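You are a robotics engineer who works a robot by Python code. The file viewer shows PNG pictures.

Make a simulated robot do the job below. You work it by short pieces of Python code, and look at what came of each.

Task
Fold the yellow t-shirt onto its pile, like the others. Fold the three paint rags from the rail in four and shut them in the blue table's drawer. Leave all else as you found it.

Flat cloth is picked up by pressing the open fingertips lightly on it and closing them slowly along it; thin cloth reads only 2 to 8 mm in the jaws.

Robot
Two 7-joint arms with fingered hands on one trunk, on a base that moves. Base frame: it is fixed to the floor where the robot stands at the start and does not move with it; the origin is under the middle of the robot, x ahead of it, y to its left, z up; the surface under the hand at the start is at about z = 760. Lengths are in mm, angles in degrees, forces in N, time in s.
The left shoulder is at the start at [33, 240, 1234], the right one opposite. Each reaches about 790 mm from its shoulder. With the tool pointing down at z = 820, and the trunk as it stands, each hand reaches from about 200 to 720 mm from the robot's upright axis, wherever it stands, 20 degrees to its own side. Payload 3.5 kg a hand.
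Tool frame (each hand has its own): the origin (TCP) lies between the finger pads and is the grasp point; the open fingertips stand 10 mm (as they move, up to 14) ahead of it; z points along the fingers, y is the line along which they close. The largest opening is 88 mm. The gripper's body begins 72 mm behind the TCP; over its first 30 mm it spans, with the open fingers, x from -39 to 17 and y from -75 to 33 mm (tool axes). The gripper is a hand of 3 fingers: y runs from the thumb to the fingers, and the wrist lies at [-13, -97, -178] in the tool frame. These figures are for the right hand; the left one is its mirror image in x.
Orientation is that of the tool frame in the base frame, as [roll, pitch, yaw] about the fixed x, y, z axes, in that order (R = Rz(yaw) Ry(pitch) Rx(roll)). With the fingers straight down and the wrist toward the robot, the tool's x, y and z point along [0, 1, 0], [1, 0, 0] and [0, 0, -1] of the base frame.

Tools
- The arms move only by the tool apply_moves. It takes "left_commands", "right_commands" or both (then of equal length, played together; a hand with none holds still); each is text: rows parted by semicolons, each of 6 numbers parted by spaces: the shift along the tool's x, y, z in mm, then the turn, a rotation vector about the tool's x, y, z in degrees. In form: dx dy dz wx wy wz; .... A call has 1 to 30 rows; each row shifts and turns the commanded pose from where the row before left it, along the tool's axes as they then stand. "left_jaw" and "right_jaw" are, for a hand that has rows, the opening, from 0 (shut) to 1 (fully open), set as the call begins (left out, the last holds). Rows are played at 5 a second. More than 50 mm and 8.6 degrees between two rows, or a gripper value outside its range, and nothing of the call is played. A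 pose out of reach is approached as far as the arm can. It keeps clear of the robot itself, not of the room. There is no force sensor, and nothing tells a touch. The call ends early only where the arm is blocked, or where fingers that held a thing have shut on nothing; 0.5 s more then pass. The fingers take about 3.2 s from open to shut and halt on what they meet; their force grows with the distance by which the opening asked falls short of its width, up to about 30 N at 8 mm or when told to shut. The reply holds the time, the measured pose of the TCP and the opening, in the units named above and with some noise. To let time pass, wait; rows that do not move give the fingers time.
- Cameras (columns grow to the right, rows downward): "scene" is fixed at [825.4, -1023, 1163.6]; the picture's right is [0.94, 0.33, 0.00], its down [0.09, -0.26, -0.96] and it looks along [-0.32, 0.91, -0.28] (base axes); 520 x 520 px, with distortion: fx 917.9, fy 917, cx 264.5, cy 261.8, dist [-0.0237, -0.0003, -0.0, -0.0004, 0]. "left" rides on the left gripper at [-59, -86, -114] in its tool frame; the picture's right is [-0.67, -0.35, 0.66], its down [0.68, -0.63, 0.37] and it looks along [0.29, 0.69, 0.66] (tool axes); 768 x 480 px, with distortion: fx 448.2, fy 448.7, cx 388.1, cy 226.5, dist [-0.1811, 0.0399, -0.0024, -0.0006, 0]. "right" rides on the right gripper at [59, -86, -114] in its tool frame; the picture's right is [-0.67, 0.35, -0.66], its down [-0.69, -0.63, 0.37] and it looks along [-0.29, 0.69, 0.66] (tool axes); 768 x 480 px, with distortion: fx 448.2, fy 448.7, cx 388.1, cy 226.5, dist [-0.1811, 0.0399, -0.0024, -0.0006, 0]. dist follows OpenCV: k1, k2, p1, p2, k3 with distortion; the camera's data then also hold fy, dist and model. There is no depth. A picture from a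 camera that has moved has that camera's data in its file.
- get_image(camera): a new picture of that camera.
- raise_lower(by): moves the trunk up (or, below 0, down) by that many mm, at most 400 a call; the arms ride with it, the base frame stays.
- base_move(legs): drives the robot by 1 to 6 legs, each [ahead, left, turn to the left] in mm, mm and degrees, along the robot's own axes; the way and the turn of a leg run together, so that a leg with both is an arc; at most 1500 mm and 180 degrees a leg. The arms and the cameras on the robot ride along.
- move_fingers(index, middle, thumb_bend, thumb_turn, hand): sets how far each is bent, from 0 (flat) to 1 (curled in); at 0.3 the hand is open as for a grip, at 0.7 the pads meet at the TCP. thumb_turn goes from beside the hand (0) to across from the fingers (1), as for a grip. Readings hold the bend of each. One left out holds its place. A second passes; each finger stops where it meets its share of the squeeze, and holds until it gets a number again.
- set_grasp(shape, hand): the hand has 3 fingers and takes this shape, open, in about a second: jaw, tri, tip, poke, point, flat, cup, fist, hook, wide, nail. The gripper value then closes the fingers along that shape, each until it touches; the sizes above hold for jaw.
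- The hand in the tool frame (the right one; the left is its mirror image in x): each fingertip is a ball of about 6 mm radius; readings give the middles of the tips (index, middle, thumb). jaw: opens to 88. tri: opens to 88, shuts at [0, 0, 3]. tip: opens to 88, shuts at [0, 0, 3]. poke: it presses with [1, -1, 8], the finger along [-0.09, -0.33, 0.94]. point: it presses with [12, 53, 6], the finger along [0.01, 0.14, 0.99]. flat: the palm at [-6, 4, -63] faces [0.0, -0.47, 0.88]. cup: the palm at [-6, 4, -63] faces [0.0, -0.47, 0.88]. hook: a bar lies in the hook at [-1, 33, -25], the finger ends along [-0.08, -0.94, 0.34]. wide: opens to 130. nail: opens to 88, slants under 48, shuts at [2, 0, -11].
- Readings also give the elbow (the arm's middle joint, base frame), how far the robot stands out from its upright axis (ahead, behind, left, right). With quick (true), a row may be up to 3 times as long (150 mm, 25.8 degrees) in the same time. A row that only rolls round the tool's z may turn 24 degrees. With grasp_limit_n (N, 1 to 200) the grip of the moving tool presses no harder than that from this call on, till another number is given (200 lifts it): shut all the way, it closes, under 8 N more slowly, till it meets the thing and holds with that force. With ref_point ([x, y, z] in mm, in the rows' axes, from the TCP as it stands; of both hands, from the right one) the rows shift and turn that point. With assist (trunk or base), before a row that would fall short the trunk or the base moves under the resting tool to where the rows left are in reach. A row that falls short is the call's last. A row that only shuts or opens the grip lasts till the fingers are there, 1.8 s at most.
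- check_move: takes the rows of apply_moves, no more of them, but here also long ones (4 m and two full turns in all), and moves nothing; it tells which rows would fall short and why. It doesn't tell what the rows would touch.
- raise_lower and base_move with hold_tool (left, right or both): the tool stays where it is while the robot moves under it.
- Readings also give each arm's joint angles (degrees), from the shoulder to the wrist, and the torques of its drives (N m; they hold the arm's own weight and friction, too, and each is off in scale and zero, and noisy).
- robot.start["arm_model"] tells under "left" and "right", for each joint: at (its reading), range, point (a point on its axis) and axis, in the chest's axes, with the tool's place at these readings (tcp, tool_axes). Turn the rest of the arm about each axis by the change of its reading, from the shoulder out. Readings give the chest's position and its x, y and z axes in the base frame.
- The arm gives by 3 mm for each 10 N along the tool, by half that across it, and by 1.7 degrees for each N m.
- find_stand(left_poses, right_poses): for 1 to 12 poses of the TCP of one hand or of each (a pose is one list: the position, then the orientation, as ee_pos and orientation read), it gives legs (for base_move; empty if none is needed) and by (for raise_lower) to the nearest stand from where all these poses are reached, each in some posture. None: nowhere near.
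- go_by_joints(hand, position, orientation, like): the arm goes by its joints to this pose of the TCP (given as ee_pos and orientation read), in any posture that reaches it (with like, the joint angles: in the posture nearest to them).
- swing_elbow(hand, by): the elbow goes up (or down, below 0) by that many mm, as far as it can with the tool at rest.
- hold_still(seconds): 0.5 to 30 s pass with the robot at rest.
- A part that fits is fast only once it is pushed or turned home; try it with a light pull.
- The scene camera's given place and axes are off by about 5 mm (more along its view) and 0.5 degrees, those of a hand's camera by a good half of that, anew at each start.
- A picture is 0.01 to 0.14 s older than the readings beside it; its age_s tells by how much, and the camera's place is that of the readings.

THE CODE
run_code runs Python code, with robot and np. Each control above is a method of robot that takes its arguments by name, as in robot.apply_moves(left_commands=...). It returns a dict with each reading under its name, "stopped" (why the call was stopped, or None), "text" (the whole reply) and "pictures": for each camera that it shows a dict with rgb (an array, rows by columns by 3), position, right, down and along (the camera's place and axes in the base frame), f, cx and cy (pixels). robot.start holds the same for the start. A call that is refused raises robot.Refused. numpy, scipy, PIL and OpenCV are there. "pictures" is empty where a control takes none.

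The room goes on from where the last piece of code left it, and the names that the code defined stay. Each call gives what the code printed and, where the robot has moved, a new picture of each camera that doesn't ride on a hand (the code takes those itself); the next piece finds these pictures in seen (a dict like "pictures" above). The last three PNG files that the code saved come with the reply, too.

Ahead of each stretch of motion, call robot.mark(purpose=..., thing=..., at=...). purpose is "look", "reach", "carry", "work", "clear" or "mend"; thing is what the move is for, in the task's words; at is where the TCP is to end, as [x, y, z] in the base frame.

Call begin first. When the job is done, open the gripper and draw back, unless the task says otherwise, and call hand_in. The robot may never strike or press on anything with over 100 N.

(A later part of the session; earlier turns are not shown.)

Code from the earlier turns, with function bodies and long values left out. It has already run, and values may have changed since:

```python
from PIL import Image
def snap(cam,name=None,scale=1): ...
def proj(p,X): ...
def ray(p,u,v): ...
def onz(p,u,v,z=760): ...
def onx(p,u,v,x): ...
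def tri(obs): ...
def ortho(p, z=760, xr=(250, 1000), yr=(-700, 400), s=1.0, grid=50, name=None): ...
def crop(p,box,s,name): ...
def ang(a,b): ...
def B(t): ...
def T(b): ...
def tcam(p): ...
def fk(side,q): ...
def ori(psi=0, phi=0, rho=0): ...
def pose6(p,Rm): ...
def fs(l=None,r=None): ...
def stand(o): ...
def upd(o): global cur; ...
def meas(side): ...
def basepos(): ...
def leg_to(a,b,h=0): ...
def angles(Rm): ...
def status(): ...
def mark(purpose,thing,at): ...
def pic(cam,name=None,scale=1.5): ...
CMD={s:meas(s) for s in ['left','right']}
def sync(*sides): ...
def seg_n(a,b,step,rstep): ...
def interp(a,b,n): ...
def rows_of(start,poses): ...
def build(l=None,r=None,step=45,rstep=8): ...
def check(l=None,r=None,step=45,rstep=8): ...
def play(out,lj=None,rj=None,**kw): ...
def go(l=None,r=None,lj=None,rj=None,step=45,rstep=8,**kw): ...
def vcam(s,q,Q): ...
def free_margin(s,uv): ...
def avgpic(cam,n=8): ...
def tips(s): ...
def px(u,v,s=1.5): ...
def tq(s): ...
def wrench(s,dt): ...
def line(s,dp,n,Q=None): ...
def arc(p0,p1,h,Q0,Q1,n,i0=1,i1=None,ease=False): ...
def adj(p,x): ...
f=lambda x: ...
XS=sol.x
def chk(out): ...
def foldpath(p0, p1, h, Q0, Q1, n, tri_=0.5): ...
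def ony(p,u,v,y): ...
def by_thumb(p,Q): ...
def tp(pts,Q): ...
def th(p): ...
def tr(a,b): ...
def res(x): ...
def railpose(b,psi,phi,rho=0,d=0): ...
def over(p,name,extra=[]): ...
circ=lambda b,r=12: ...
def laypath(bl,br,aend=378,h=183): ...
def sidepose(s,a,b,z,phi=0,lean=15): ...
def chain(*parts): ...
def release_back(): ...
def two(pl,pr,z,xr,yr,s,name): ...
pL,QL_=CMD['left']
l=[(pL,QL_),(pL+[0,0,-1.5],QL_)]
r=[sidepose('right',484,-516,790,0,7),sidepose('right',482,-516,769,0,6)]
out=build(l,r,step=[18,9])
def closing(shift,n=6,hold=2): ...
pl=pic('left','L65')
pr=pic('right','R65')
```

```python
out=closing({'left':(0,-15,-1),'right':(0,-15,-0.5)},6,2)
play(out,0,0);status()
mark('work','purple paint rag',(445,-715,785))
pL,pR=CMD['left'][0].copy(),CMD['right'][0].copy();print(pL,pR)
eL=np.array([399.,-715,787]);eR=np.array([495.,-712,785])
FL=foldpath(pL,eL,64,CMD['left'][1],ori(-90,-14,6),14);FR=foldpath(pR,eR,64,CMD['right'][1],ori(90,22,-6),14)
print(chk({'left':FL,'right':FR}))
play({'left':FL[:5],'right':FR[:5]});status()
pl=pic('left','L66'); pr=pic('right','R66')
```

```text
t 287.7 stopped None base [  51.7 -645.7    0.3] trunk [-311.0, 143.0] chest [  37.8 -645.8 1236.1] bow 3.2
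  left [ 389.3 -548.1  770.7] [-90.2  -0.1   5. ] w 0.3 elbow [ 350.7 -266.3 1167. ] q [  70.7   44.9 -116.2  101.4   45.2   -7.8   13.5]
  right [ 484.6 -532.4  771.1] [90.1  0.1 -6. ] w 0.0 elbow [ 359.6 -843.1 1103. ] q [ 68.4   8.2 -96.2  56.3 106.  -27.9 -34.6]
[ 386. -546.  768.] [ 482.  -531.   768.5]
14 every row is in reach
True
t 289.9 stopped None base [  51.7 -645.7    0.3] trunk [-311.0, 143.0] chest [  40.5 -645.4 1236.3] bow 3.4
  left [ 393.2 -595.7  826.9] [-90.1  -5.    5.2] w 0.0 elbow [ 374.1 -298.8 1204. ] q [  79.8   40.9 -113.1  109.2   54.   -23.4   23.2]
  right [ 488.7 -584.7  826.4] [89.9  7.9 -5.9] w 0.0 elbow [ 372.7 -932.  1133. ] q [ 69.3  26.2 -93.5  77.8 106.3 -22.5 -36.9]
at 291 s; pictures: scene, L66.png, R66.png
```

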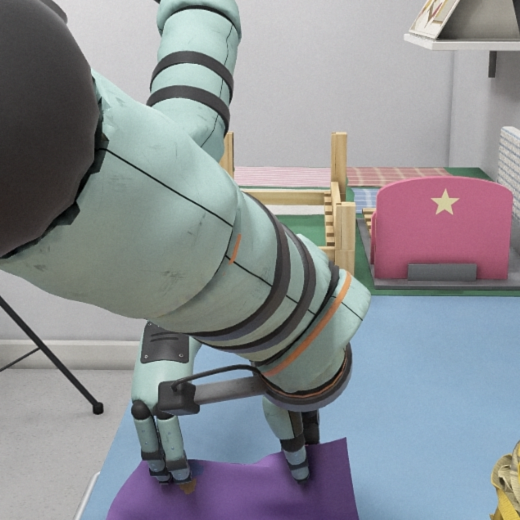

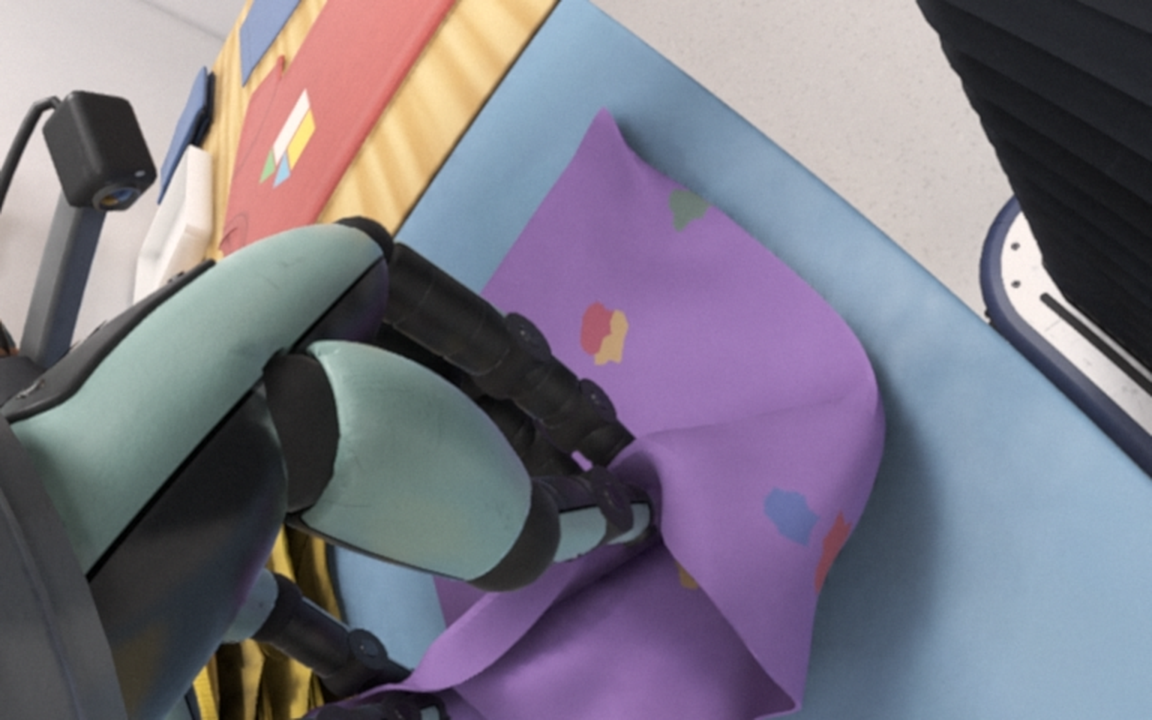

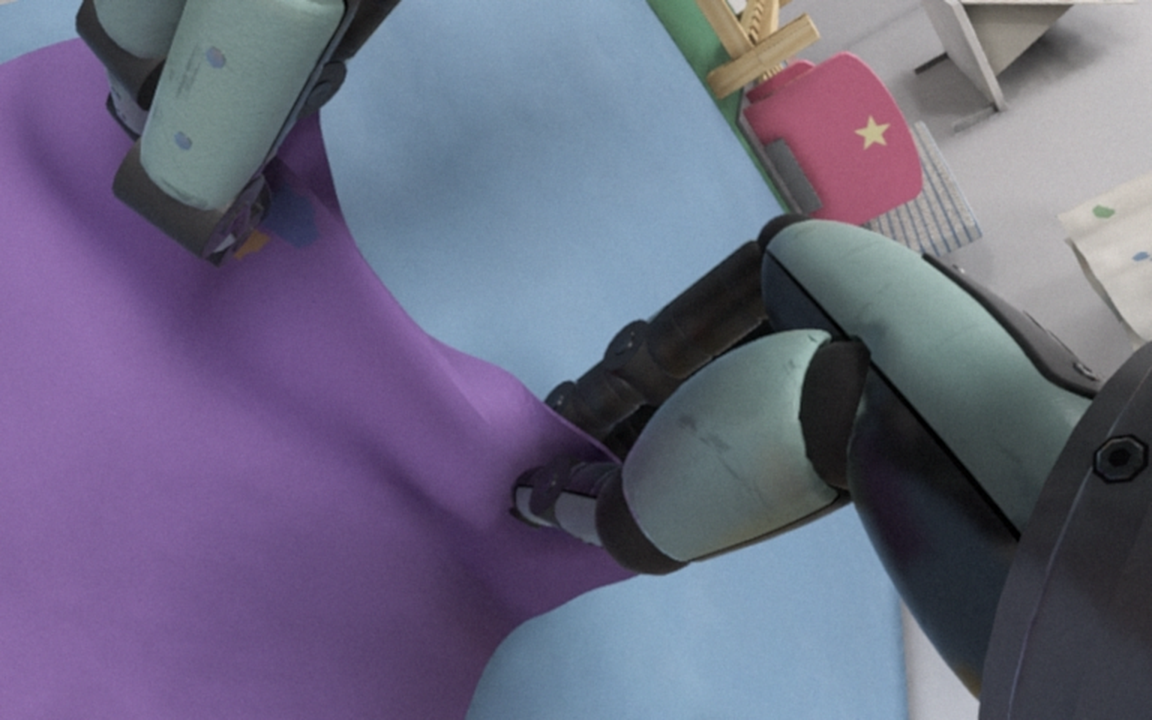

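```python
play({'left':FL[5:],'right':FR[5:]});status()
pl=pic('left','L67'); pr=pic('right','R67')
```

```text
t 292.8 stopped None base [  51.7 -645.7    0.3] trunk [-311.0, 143.0] chest [  40.1 -647.1 1235.7] bow 3.4
  left [ 402.4 -717.7  785.7] [-90.  -14.1   5.7] w 0.0 elbow [ 388.6 -457.2 1182. ] q [  85.4   10.5 -116.3   84.3   73.3  -29.5   24.5]
  right [ 497.2 -715.7  784.3] [90.4 22.2 -5.9] w 0.0 elbow [  278.9 -1018.   1043. ] q [ 39.8  36.  -61.1  69.9 136.4 -47.  -84.6]
at 293 s; pictures: scene, L67.png, R67.png
```

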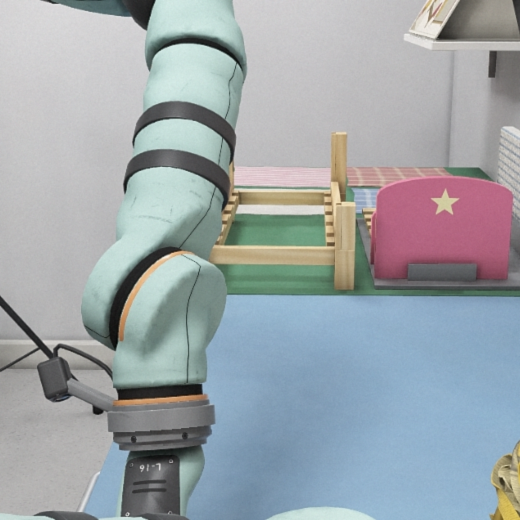

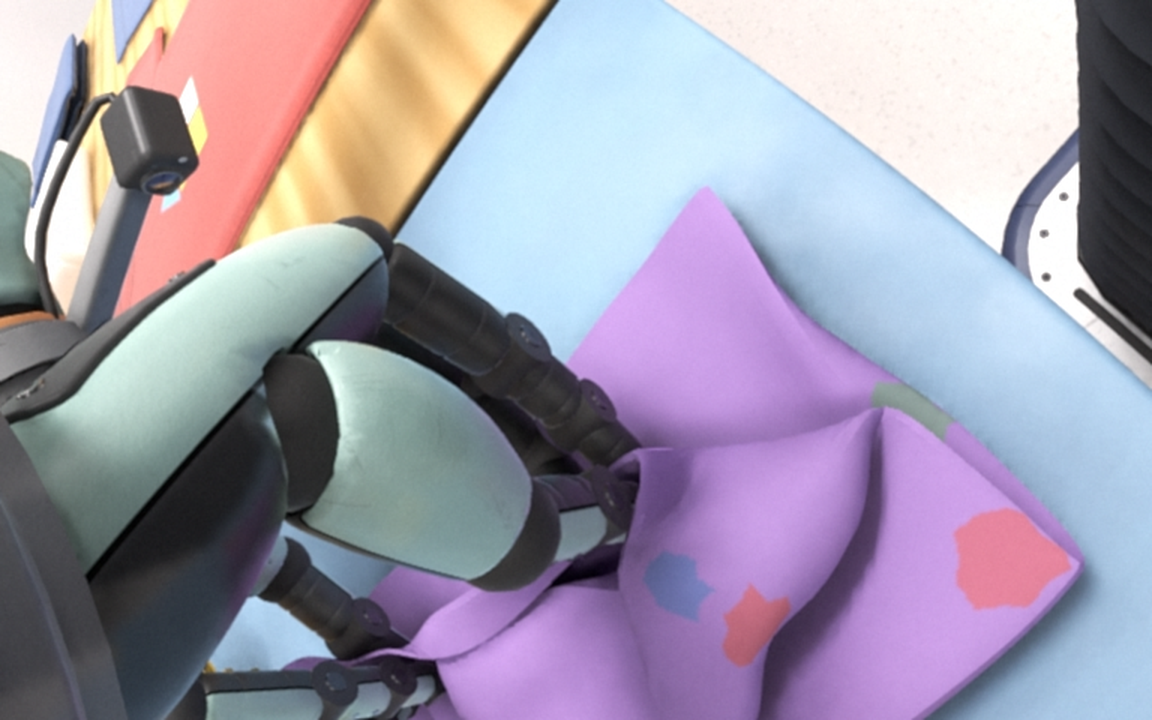

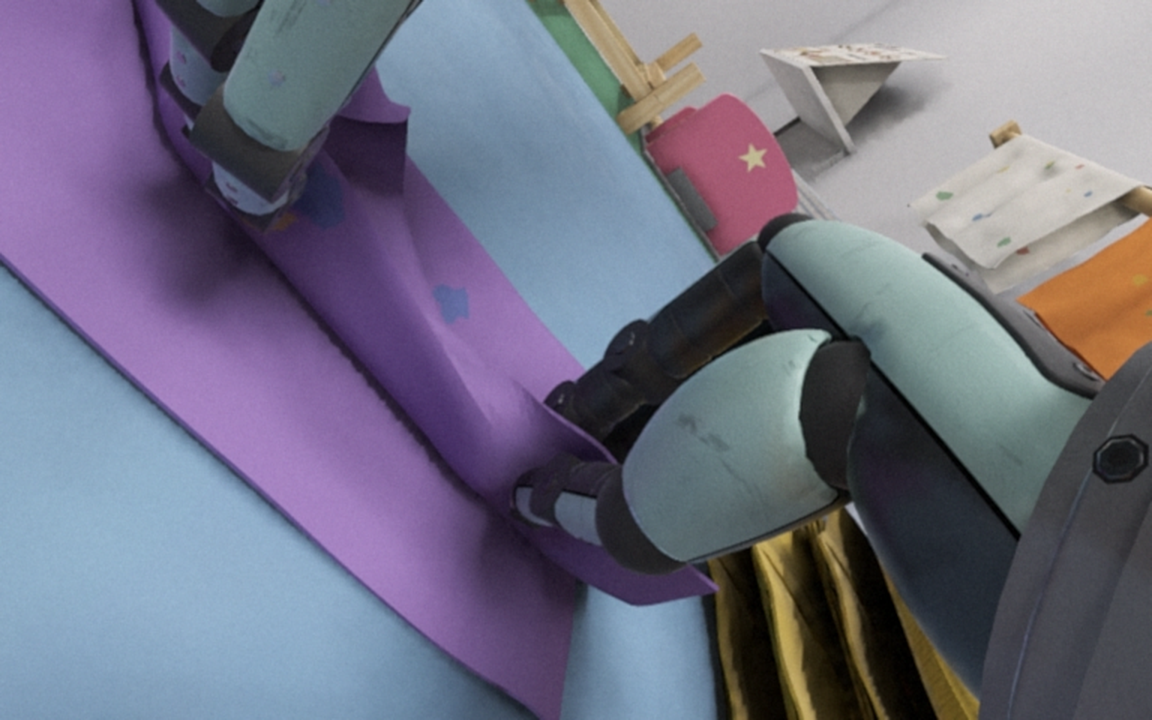

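```python
mark('clear','purple paint rag',(445,-760,850))
def rel_side(s,Qend,rise=((0,-44,22),(0,-40,62))):
    p,Q=CMD[s];ds=[(0,-3,0),(0,-9,-1),(0,-17,-2),(0,-26,-3),(0,-35,-3),(0,-43,0)]
    return [(p+np.array(d,float),Q) for d in ds]+[(p+np.array(d,float),interp((p,Q),(p,Qend),2)[i][1]) for i,d in enumerate(rise)]
out={'left':rel_side('left',ori(-90,-16,6)),'right':rel_side('right',ori(90,8,-6))}
print(chk(out));play(out,0.32,0.32);status()
pl=pic('left','L68'); pr=pic('right','R68')
two(pl,pr,770,(310,600),(-830,-560),2.0,'O68')
```

```text
8 every row is in reach
True
t 294.9 stopped None base [  51.8 -645.6    0.3] trunk [-311.0, 143.0] chest [  40.4 -646.7 1235.6] bow 3.4
  left [ 402.1 -757.3  847.4] [-89.9 -15.8   6.1] w 29.4 elbow [ 388.6 -490.8 1231. ] q [  95.6    7.3 -113.    85.9   86.2  -34.6   24.3]
  right [ 497.7 -756.1  844.7] [90.   8.1 -6.3] w 27.7 elbow [  308.  -1065.8  1130. ] q [ 54.5  51.1 -76.1  89.7 120.  -38.3 -57.7]
at 295 s; pictures: scene, L68.png, R68.png, O68.png
```

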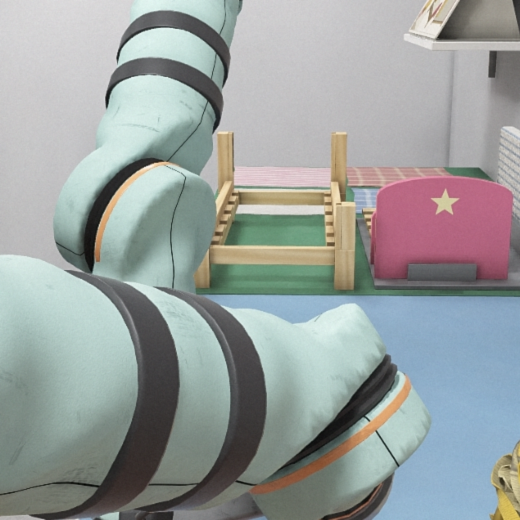

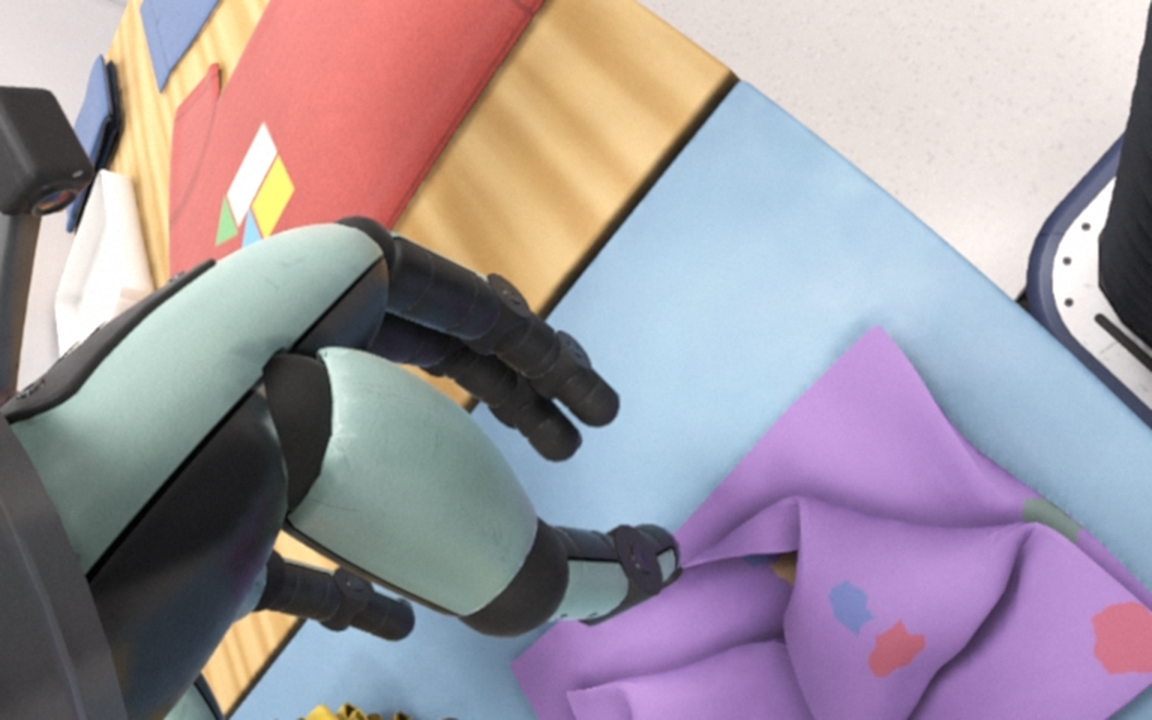

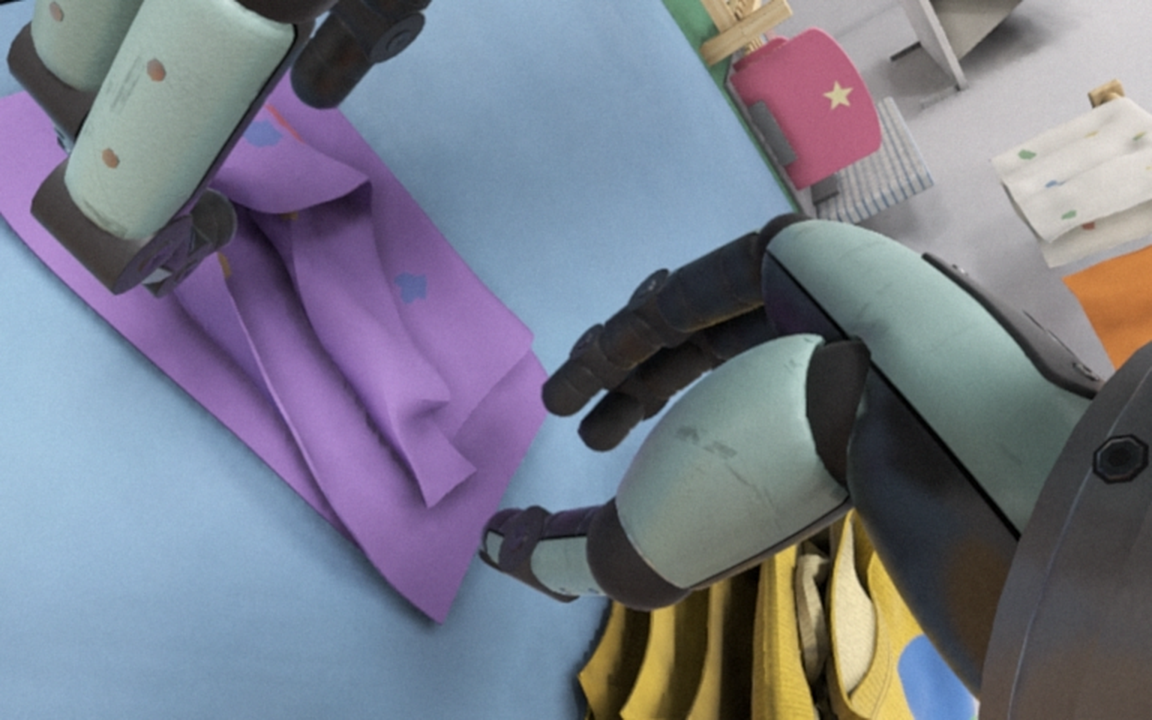

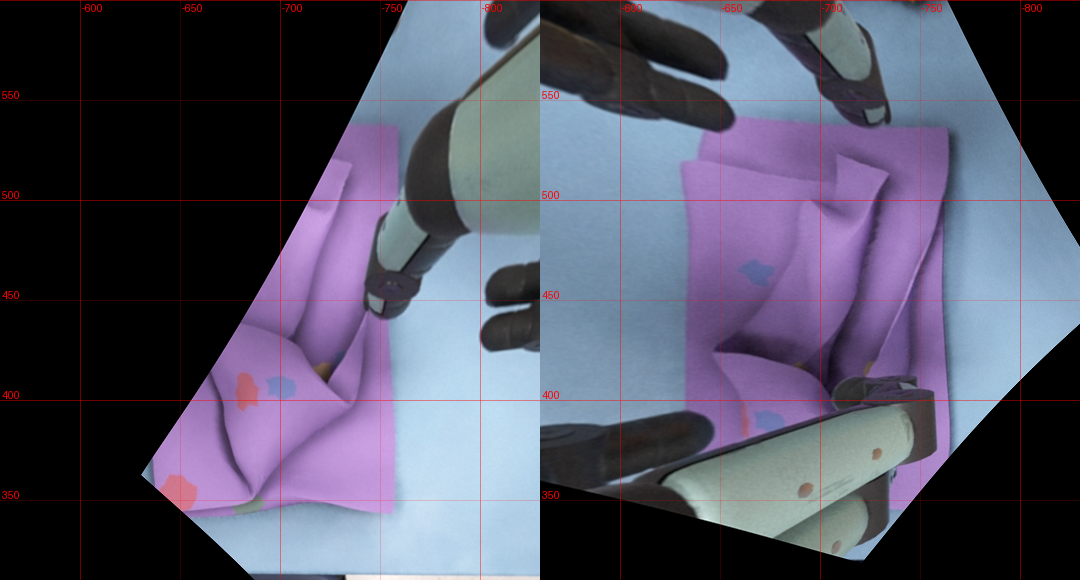

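```python
P68=(pl,pr)
print('blue',tr((851,607),(262,133)),'short corner',tr((568,692),(430,507)),'long corner',tr((512,665),(441,623)),'orange',tr((783,567),(224,265)))
print('flap tip',[onz(pr,*px(371,181),z).round() for z in (775,785,795,805)])
print('red',tr((895,650),(283,120)))
print('junction',tr((785,640),(290,255)))
crop(pr,(100,30,380,430),3,'c1');crop(pl,(330,200,768,480),2,'c2')
```

```text
blue (array([ 396. , -701. ,  795.7]), [0.8991469095040437, 0.8991469095042781]) short corner (array([ 513.5, -735. ,  772.8]), [0.9018005420434573, 0.9018005420434781]) long corner (array([ 540.7, -759.6,  764.1]), [0.8668386387952528, 0.8668386387955478]) orange (array([ 416.3, -722.3,  767.9]), [0.1062549531684902, 0.10625495316851717])
flap tip [array([ 426., -652.,  775.]), array([ 426., -665.,  785.]), array([ 426., -677.,  795.]), array([ 426., -689.,  805.])]
red (array([ 395.1, -685.6,  791.9]), [1.1981788336883687, 1.1981788336882573])
junction (array([ 427.5, -704.7,  773.7]), [0.8517218910243226, 0.851721891024318])
at 295 s; pictures: c1.png, c2.png
```

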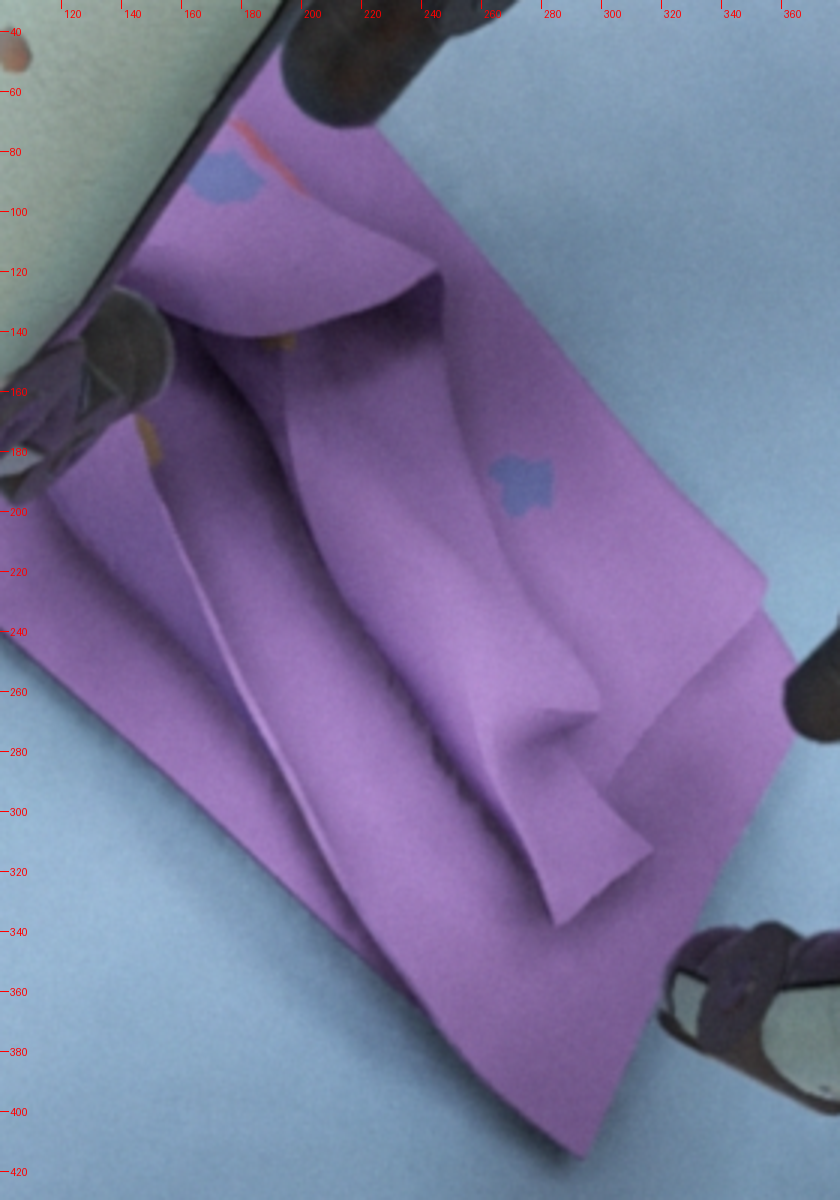

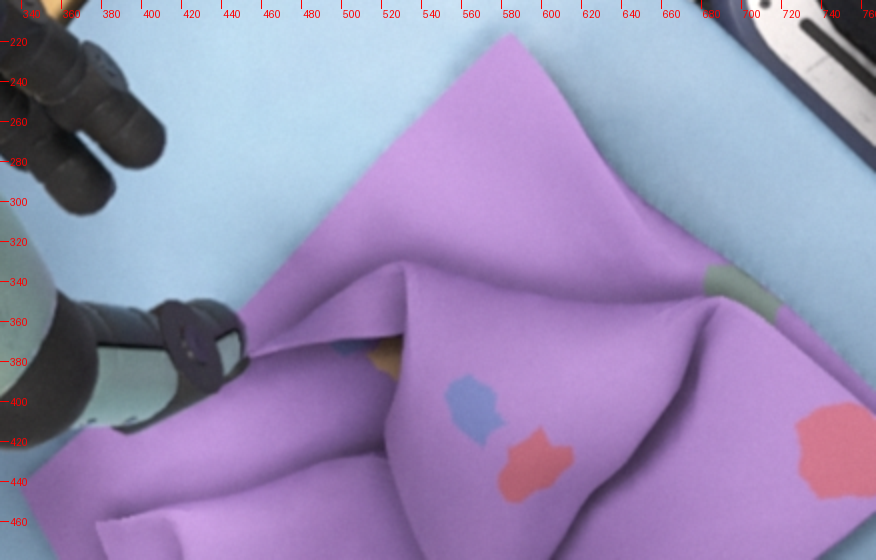

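```python
p7l=pl;
# pictures 67 were not kept; rebuild their cameras from the told poses
c7l=vcam('left',(402.4,-717.7,785.7),ori(-90,-14.1,5.7));c7r=vcam('right',(497.2,-715.7,784.3),ori(90.4,22.2,-5.9))
print('blue on top layer',tri([(c7r,*px(451,302)),(pr,*px(411,288))]))
print('kink',tri([(c7l,*px(884,408)),(pl,*px(1032,523))]),'corner',tri([(c7l,*px(708,187)),(pl,*px(878,326))]))
print('red big left edge',tri([(c7l,*px(955,535)),(pl,*px(1092,622))]))
print('flap tip',tri([(c7r,*px(409,107)),(pr,*px(371,181))]))
print('spine far',tri([(c7r,*px(585,368)),(pr,*px(531,335))]))
def tipat(s,which,w,Q,p):
    y=w/2+6.3;v={'thumb':(0,-y,1.5),'fingers':((-2 if s=='right' else 2),y,3)}[which]
    return (np.array(p,float)-Q@np.array(v),Q)
QL=ori(-98,22,6);QR=ori(90,-14,-4);w=50
l=[tipat('left','thumb',w,QL,p) for p in ((408,-652,825),(407,-650,780),(392,-678,777),(376,-710,776),(350,-762,779),(345,-775,800))]
r=[tipat('right','fingers',w,QR,p) for p in ((484,-668,820),(484,-664,776),(486,-692,775),(489,-725,775),(494,-772,774),(495,-785,797))]
out=build(l,r,step=[45,22,12,12,13,20]);print(chk(out))
```

```text
blue on top layer (array([ 463.2, -669.5,  770.4]), [0.9682160773191444, 0.9682160773192161])
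kink (array([ 351.4, -686.8,  773.3]), [0.1921324387362902, 0.19213243873633296]) corner (array([ 344.2, -755.6,  769. ]), [0.3595233683943291, 0.35952336839432025])
red big left edge (array([ 356.1, -660. ,  782. ]), [0.3536389961254495, 0.3536389961254897])
flap tip (array([ 421.8, -690. ,  804.7]), [4.258373604749383, 4.258373604749575])
spine far (array([ 513.7, -640.8,  777. ]), [0.7059886466588171, 0.7059886466589426])
21 every row is in reach
True
at 295 s; pictures: scene
```

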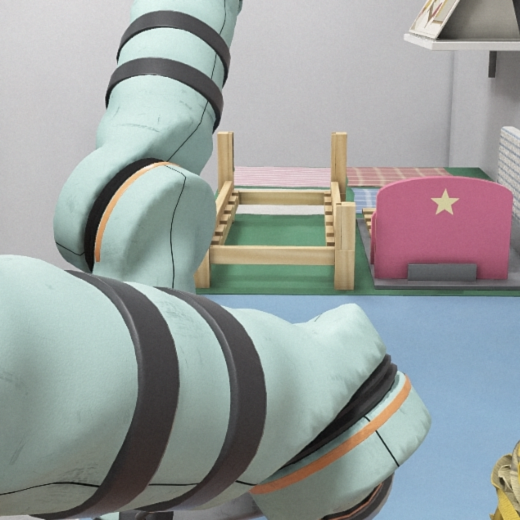

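```python
mark('mend','purple paint rag',(420,-790,800))
QL=ori(-98,27,6)
l=[tipat('left','thumb',w,QL,p) for p in ((408,-656,826),(407,-654,784),(392,-680,779),(376,-712,778),(350,-764,779),(345,-777,800),(360,-745,835))]
r=[tipat('right','fingers',w,QR,p) for p in ((484,-668,820),(484,-664,779),(486,-692,777),(489,-725,776),(494,-772,775),(495,-785,797),(490,-750,835))]
out=build(l,r,step=[45,22,12,12,13,24,30]);print(chk(out))
play(out,0.57,0.57);status()
pl=pic('left','L69'); pr=pic('right','R69')
two(pl,pr,770,(310,600),(-830,-560),2.0,'O69')
```

```text
23 every row is in reach
True
t 300.7 stopped None base [  51.7 -645.7    0.3] trunk [-311.0, 143.0] chest [  40.7 -646.4 1235.4] bow 3.4
  left [ 359.7 -773.1  849.5] [-98.2  27.    5.9] w 49.2 elbow [ 361.  -357.5 1110. ] q [ 65.6  25.1 -99.6  94.5  52.    1.7   1.5]
  right [ 491.2 -781.8  843.4] [ 90.  -14.   -3.9] w 50.5 elbow [  353.5 -1033.9  1196. ] q [ 73.6  49.1 -97.1  93.5 103.1 -43.  -25.9]
at 301 s; pictures: scene, L69.png, R69.png, O69.png
```

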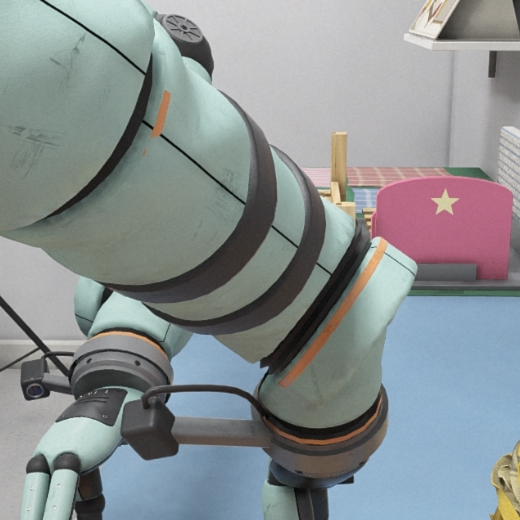

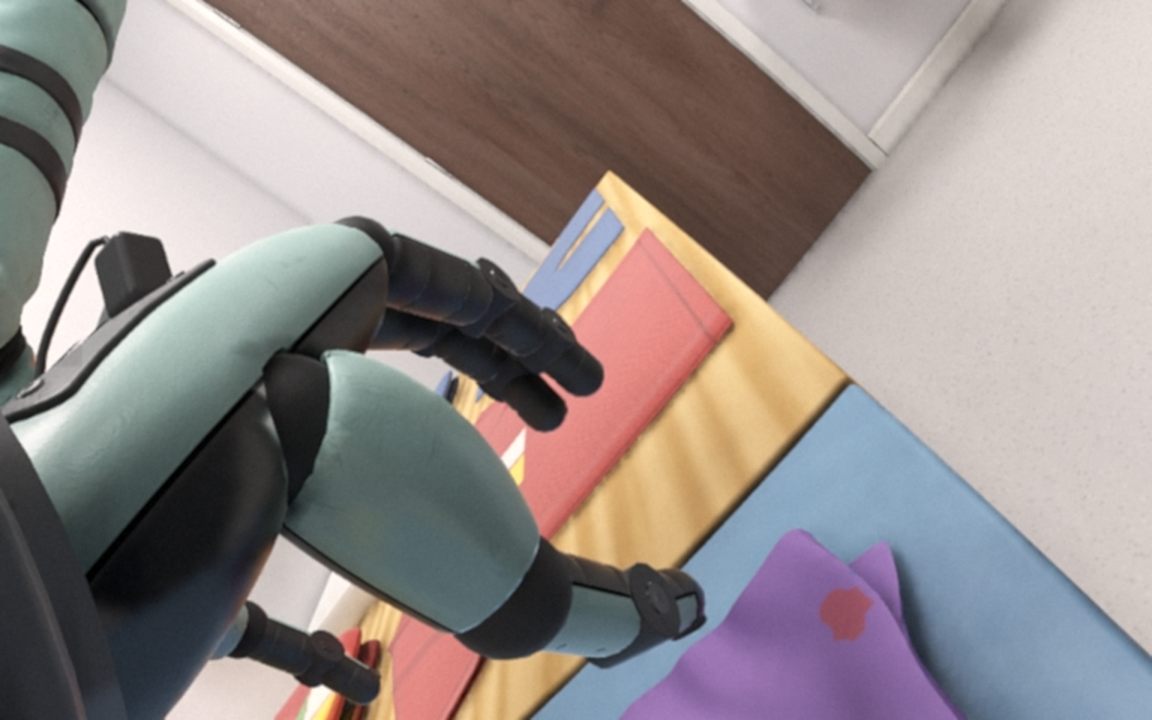

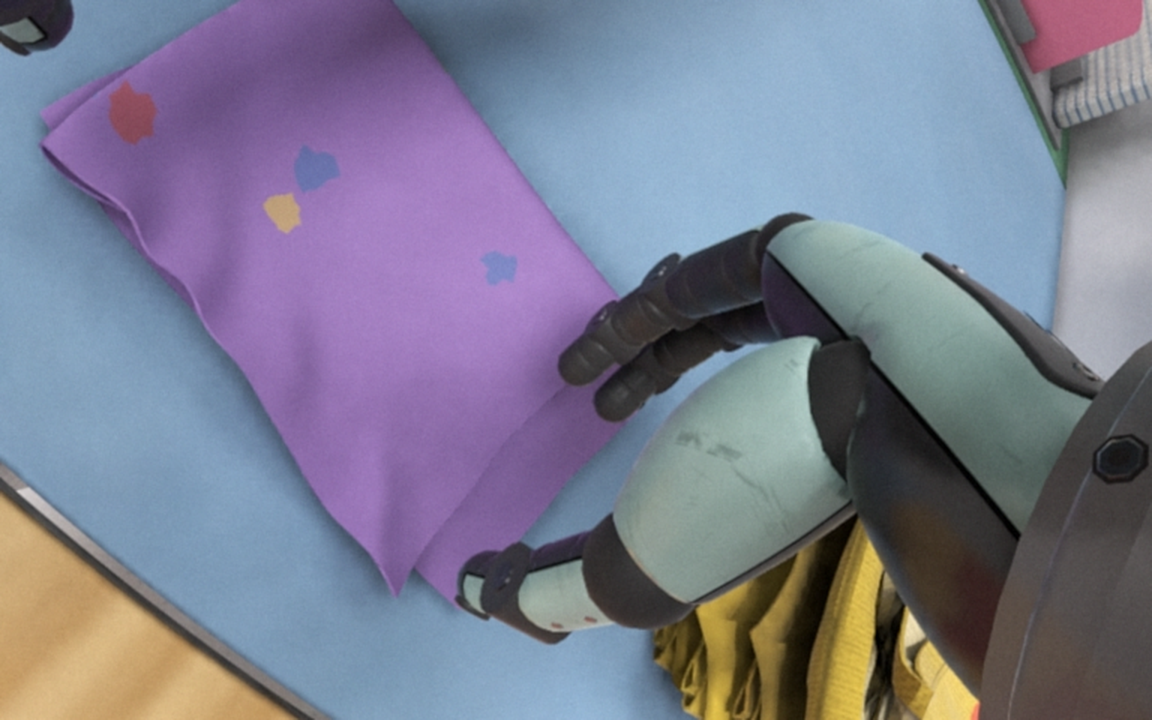

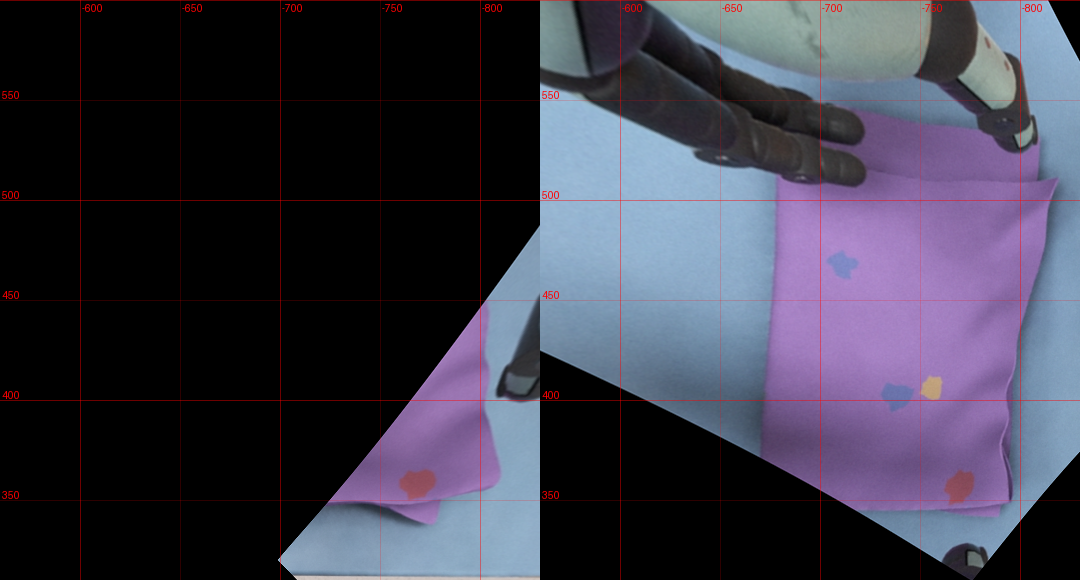

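```python
P69=(pl,pr)
mark('reach','orange paint rag',(837,-415,1225))
l=[((450,-650,930),ori(-65,22,4)),((570,-555,1080),ori(-22,20)),((610,-551,1150),ori(-11,20))]
r=[((520,-780,930),ori(62,0,-3)),((580,-748,1080),ori(22,17)),((610,-740,1150),ori(11,20))]
out=build(l,r,step=45);print(chk(out))
play(out,0.6,0.6)
upd(robot.base_move(legs=[leg_to(98,-425,0)]));sync();status()
pl=pic('left','L70'); pr=pic('right','R70');P70=(pl,pr)
```

```text
13 every row is in reach
True
t 306.2 stopped None base [  97.1 -422.9   -0.2] trunk [-311.0, 144.0] chest [  86.7 -421.  1235.2] bow 3.4
  left [ 659.6 -329.9 1148.3] [-11.6  19.9  -0. ] w 52.1 elbow [ 401.4  -49.6 1167. ] q [ 64.6  42.5 -39.5 110.2  63.  -98.3  82.4]
  right [ 658.6 -520.2 1148.4] [10.8 19.9  0.1] w 52.5 elbow [ 391.5 -824.7 1292. ] q [ 88.7  57.9 -73.2 111.4  64.5 -76.1  96.5]
at 306 s; pictures: scene, L70.png, R70.png
```

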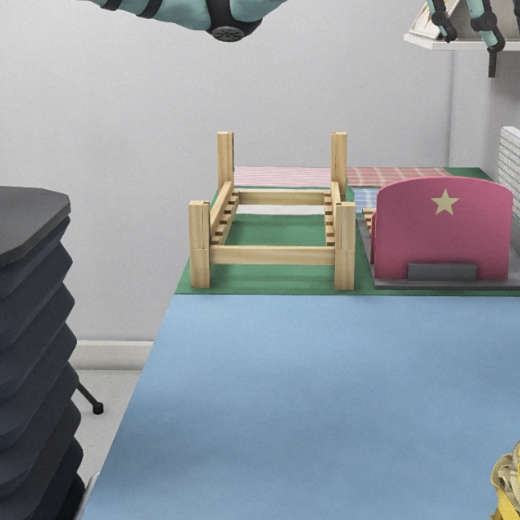

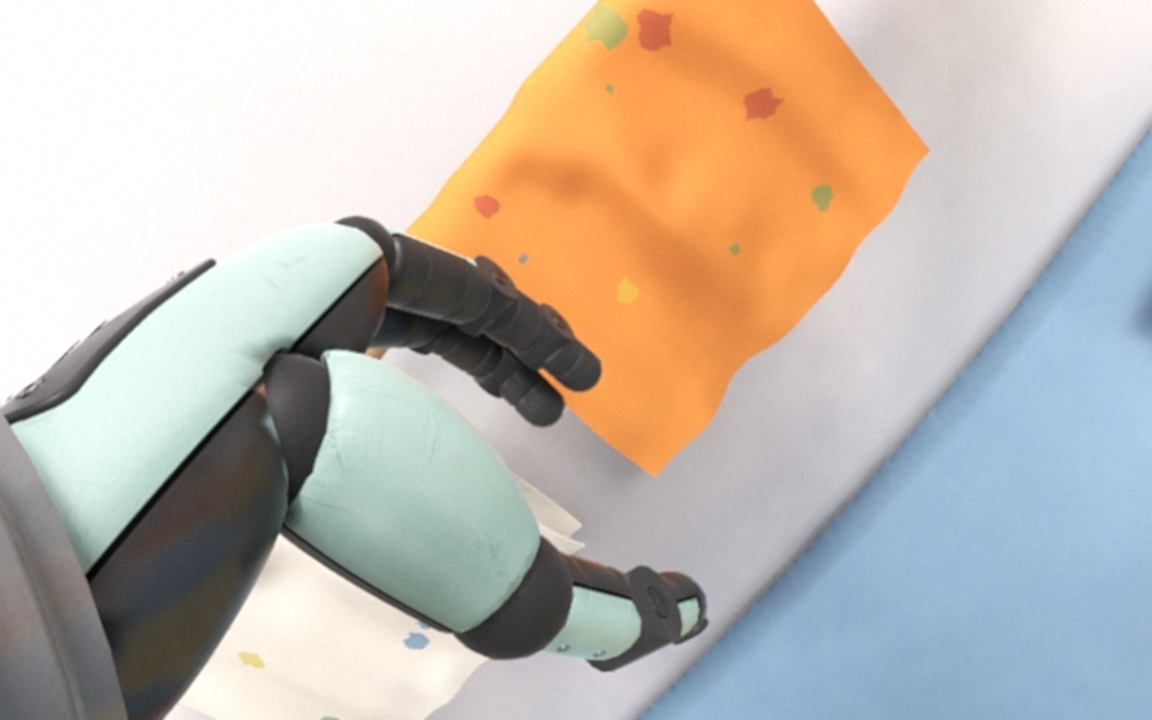

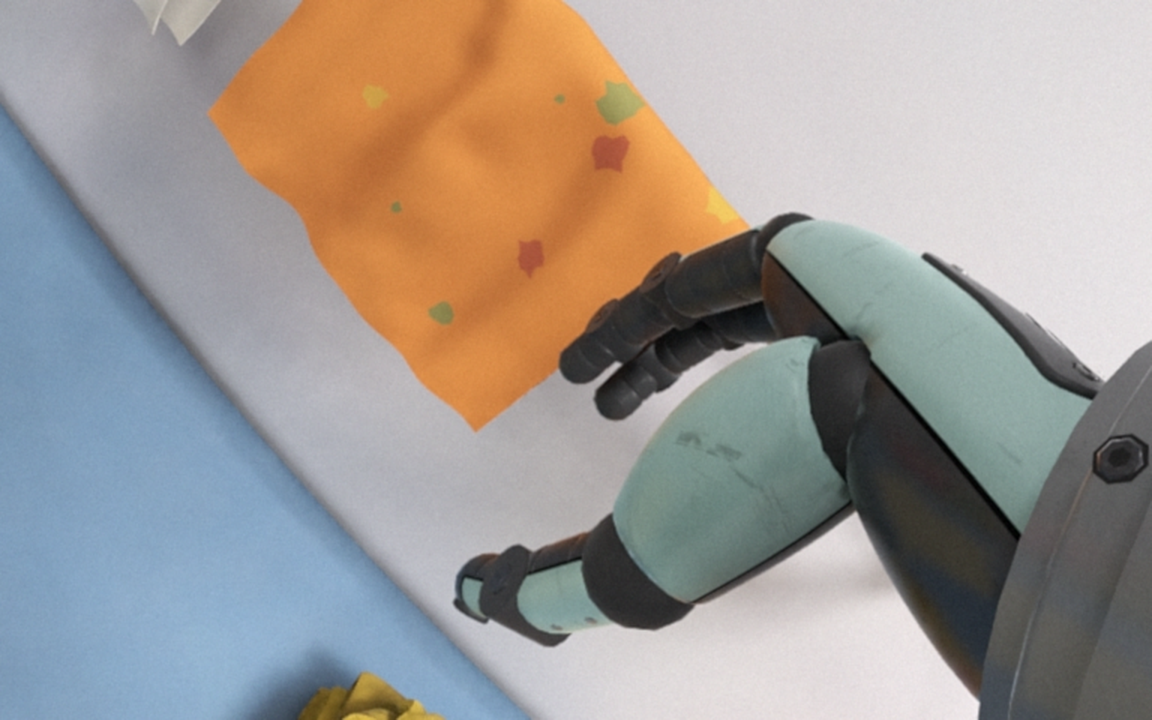

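```python
print('BL',tr((655,476),(208,113)),'BR',tr((930,150),(477,432)),'green top',tr((607,27),(618,102)))
mark('reach','orange paint rag',(837,-415,1225))
l=[((715,-325,1200),ori(-11,21)),((785,-320,1235),ori(-10,21)),railpose(-320,-10,18,0,42)]
r=[((715,-516,1200),ori(11,21)),((785,-513,1235),ori(10,21)),railpose(-511,10,18,0,42)]
out=build(l,r,step=[40,40,20]);print(chk(chain(out,([railpose(-320,-10,18,0,0)],[railpose(-511,10,18,0,0)],20,8))))
play(out,0.6,0.6);status()
pl=pic('left','L71'); pr=pic('right','R71');P71=(pl,pr)
over(pl,'L71',[(circ(b),'red') for b in (-265,-280,-297,-320)]);over(pr,'R71',[(circ(b),'red') for b in (-511,-534,-550,-580)])
```

```text
BL (array([ 849.9, -289.9, 1004.9]), [1.869256587722551, 1.8692565877225042]) BR (array([ 836.4, -528.4, 1013.6]), [2.753990521415655, 2.753990521415519]) green top (array([ 840.3, -448.1, 1185.4]), [0.6973385037121947, 0.6973385037120693])
10 every row is in reach
True
t 308.7 stopped None base [  97.1 -423.1   -0.3] trunk [-311.0, 144.0] chest [  87.9 -422.3 1235.2] bow 3.5
  left [ 838.9 -319.8 1221.8] [-10.   18.2   0. ] w 52.1 elbow [ 446.4 -167.3 1264. ] q [ 89.7  26.1 -37.4  44.8  63.5 -71.7  41.4]
  right [ 839.1 -515.8 1221.7] [10.2 18.2 -0.2] w 52.5 elbow [ 439.2 -681.4 1306. ] q [ 98.9  30.3 -66.6  42.5  82.3 -59.9  44.9]
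at 309 s; pictures: scene, L71.png, R71.png
```

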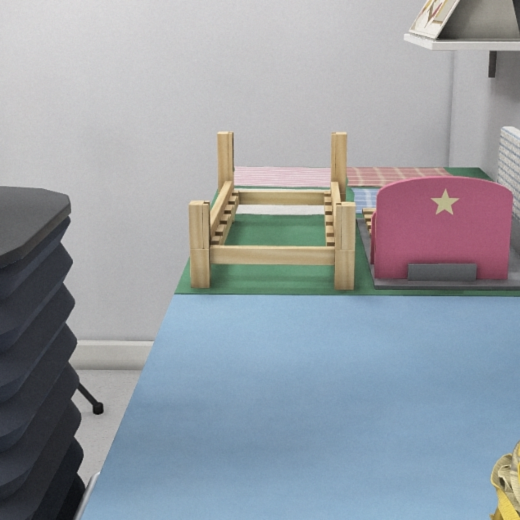

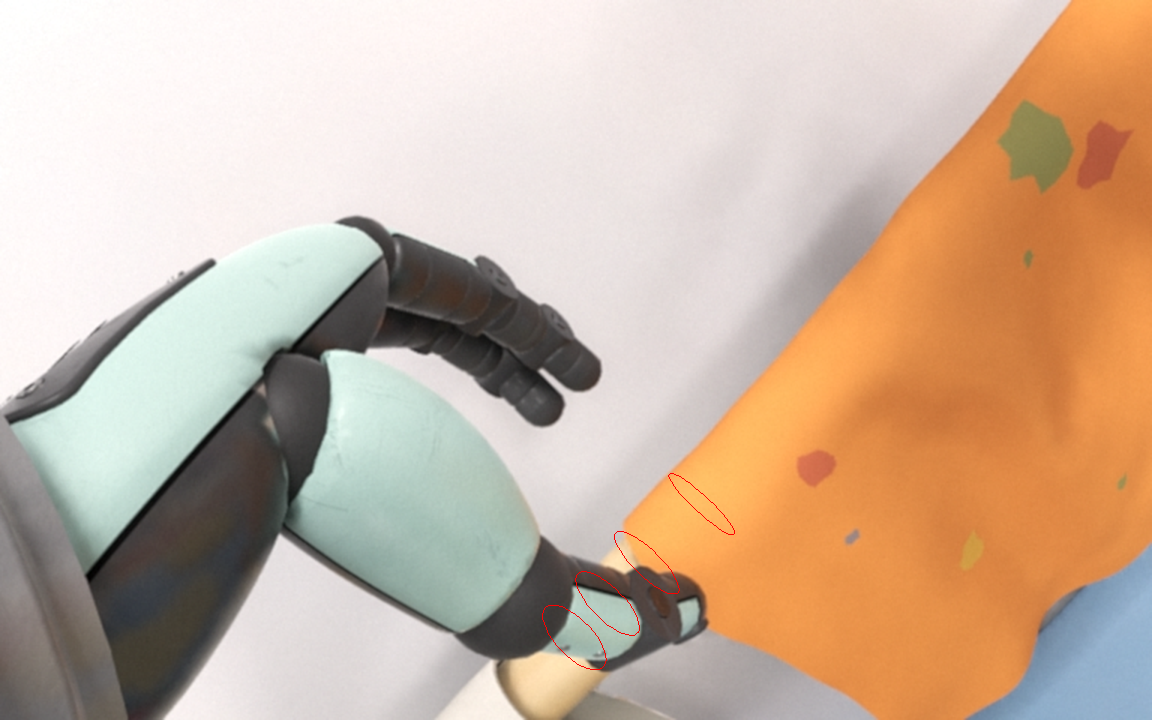

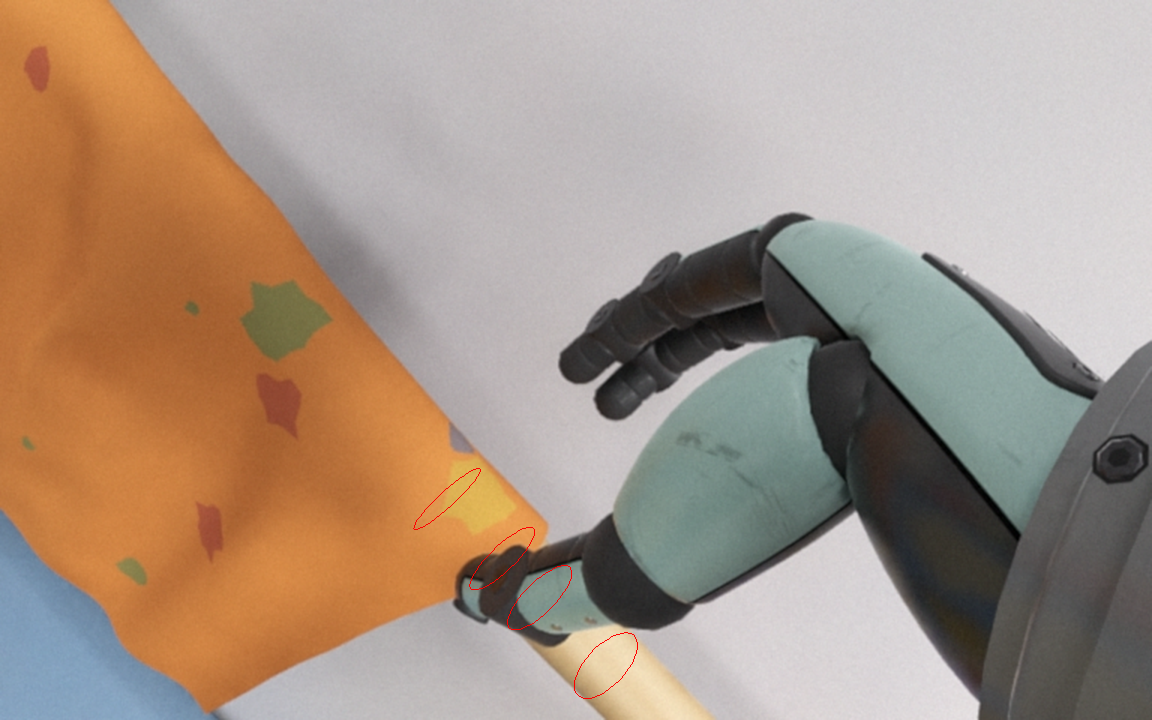

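```python
def railpinch(bl,br,phi,thing):
    off={s:CMD[s][0]-meas(s)[0] for s in ('left','right')};print('offset',off)
    mark('reach',thing,(843,(bl+br)/2,1205))
    l=[railpose(bl,-10,phi,0,12),railpose(bl,-10,phi,0,0.5)];r=[railpose(br,10,phi,0,12),railpose(br,10,phi,0,1)]
    if not play(build(l,r,step=[16,11]),0.46,0.46): return
    ds=[1,1,1,3.5,6,8,9.5,11,12.3,13.6,14.9,16.2,17.5,19,21,24]
    out={'left':[railpose(bl,-10,phi,0,d) for d in ds],'right':[railpose(br,10,phi,0,d) for d in ds]}
    play(out,0,0,grasp_limit_n=10);status()
railpinch(-323,-511,18,'orange paint rag')
pl=pic('left','L72'); pr=pic('right','R72')
```

```text
offset {'left': array([-0.1,  2.3, -0. ]), 'right': array([-0.3,  2.3,  0.1])}
t 315.9 stopped None base [  97.1 -423.1   -0.3] trunk [-311.0, 144.0] chest [  87.8 -422.2 1235.2] bow 3.5
  left [ 843.6 -323.5 1205.3] [-10.   18.2  -0.1] w 8.6 elbow [ 446.9 -172.7 1256. ] q [ 88.7  24.7 -37.4  43.2  61.7 -69.2  40.5]
  right [ 843.4 -514.8 1205.6] [10.3 18.2 -0.2] w 4.0 elbow [ 441.4 -677.9 1296. ] q [ 97.3  29.1 -66.   41.2  80.5 -58.2  44.1]
at 316 s; pictures: scene, L72.png, R72.png
```

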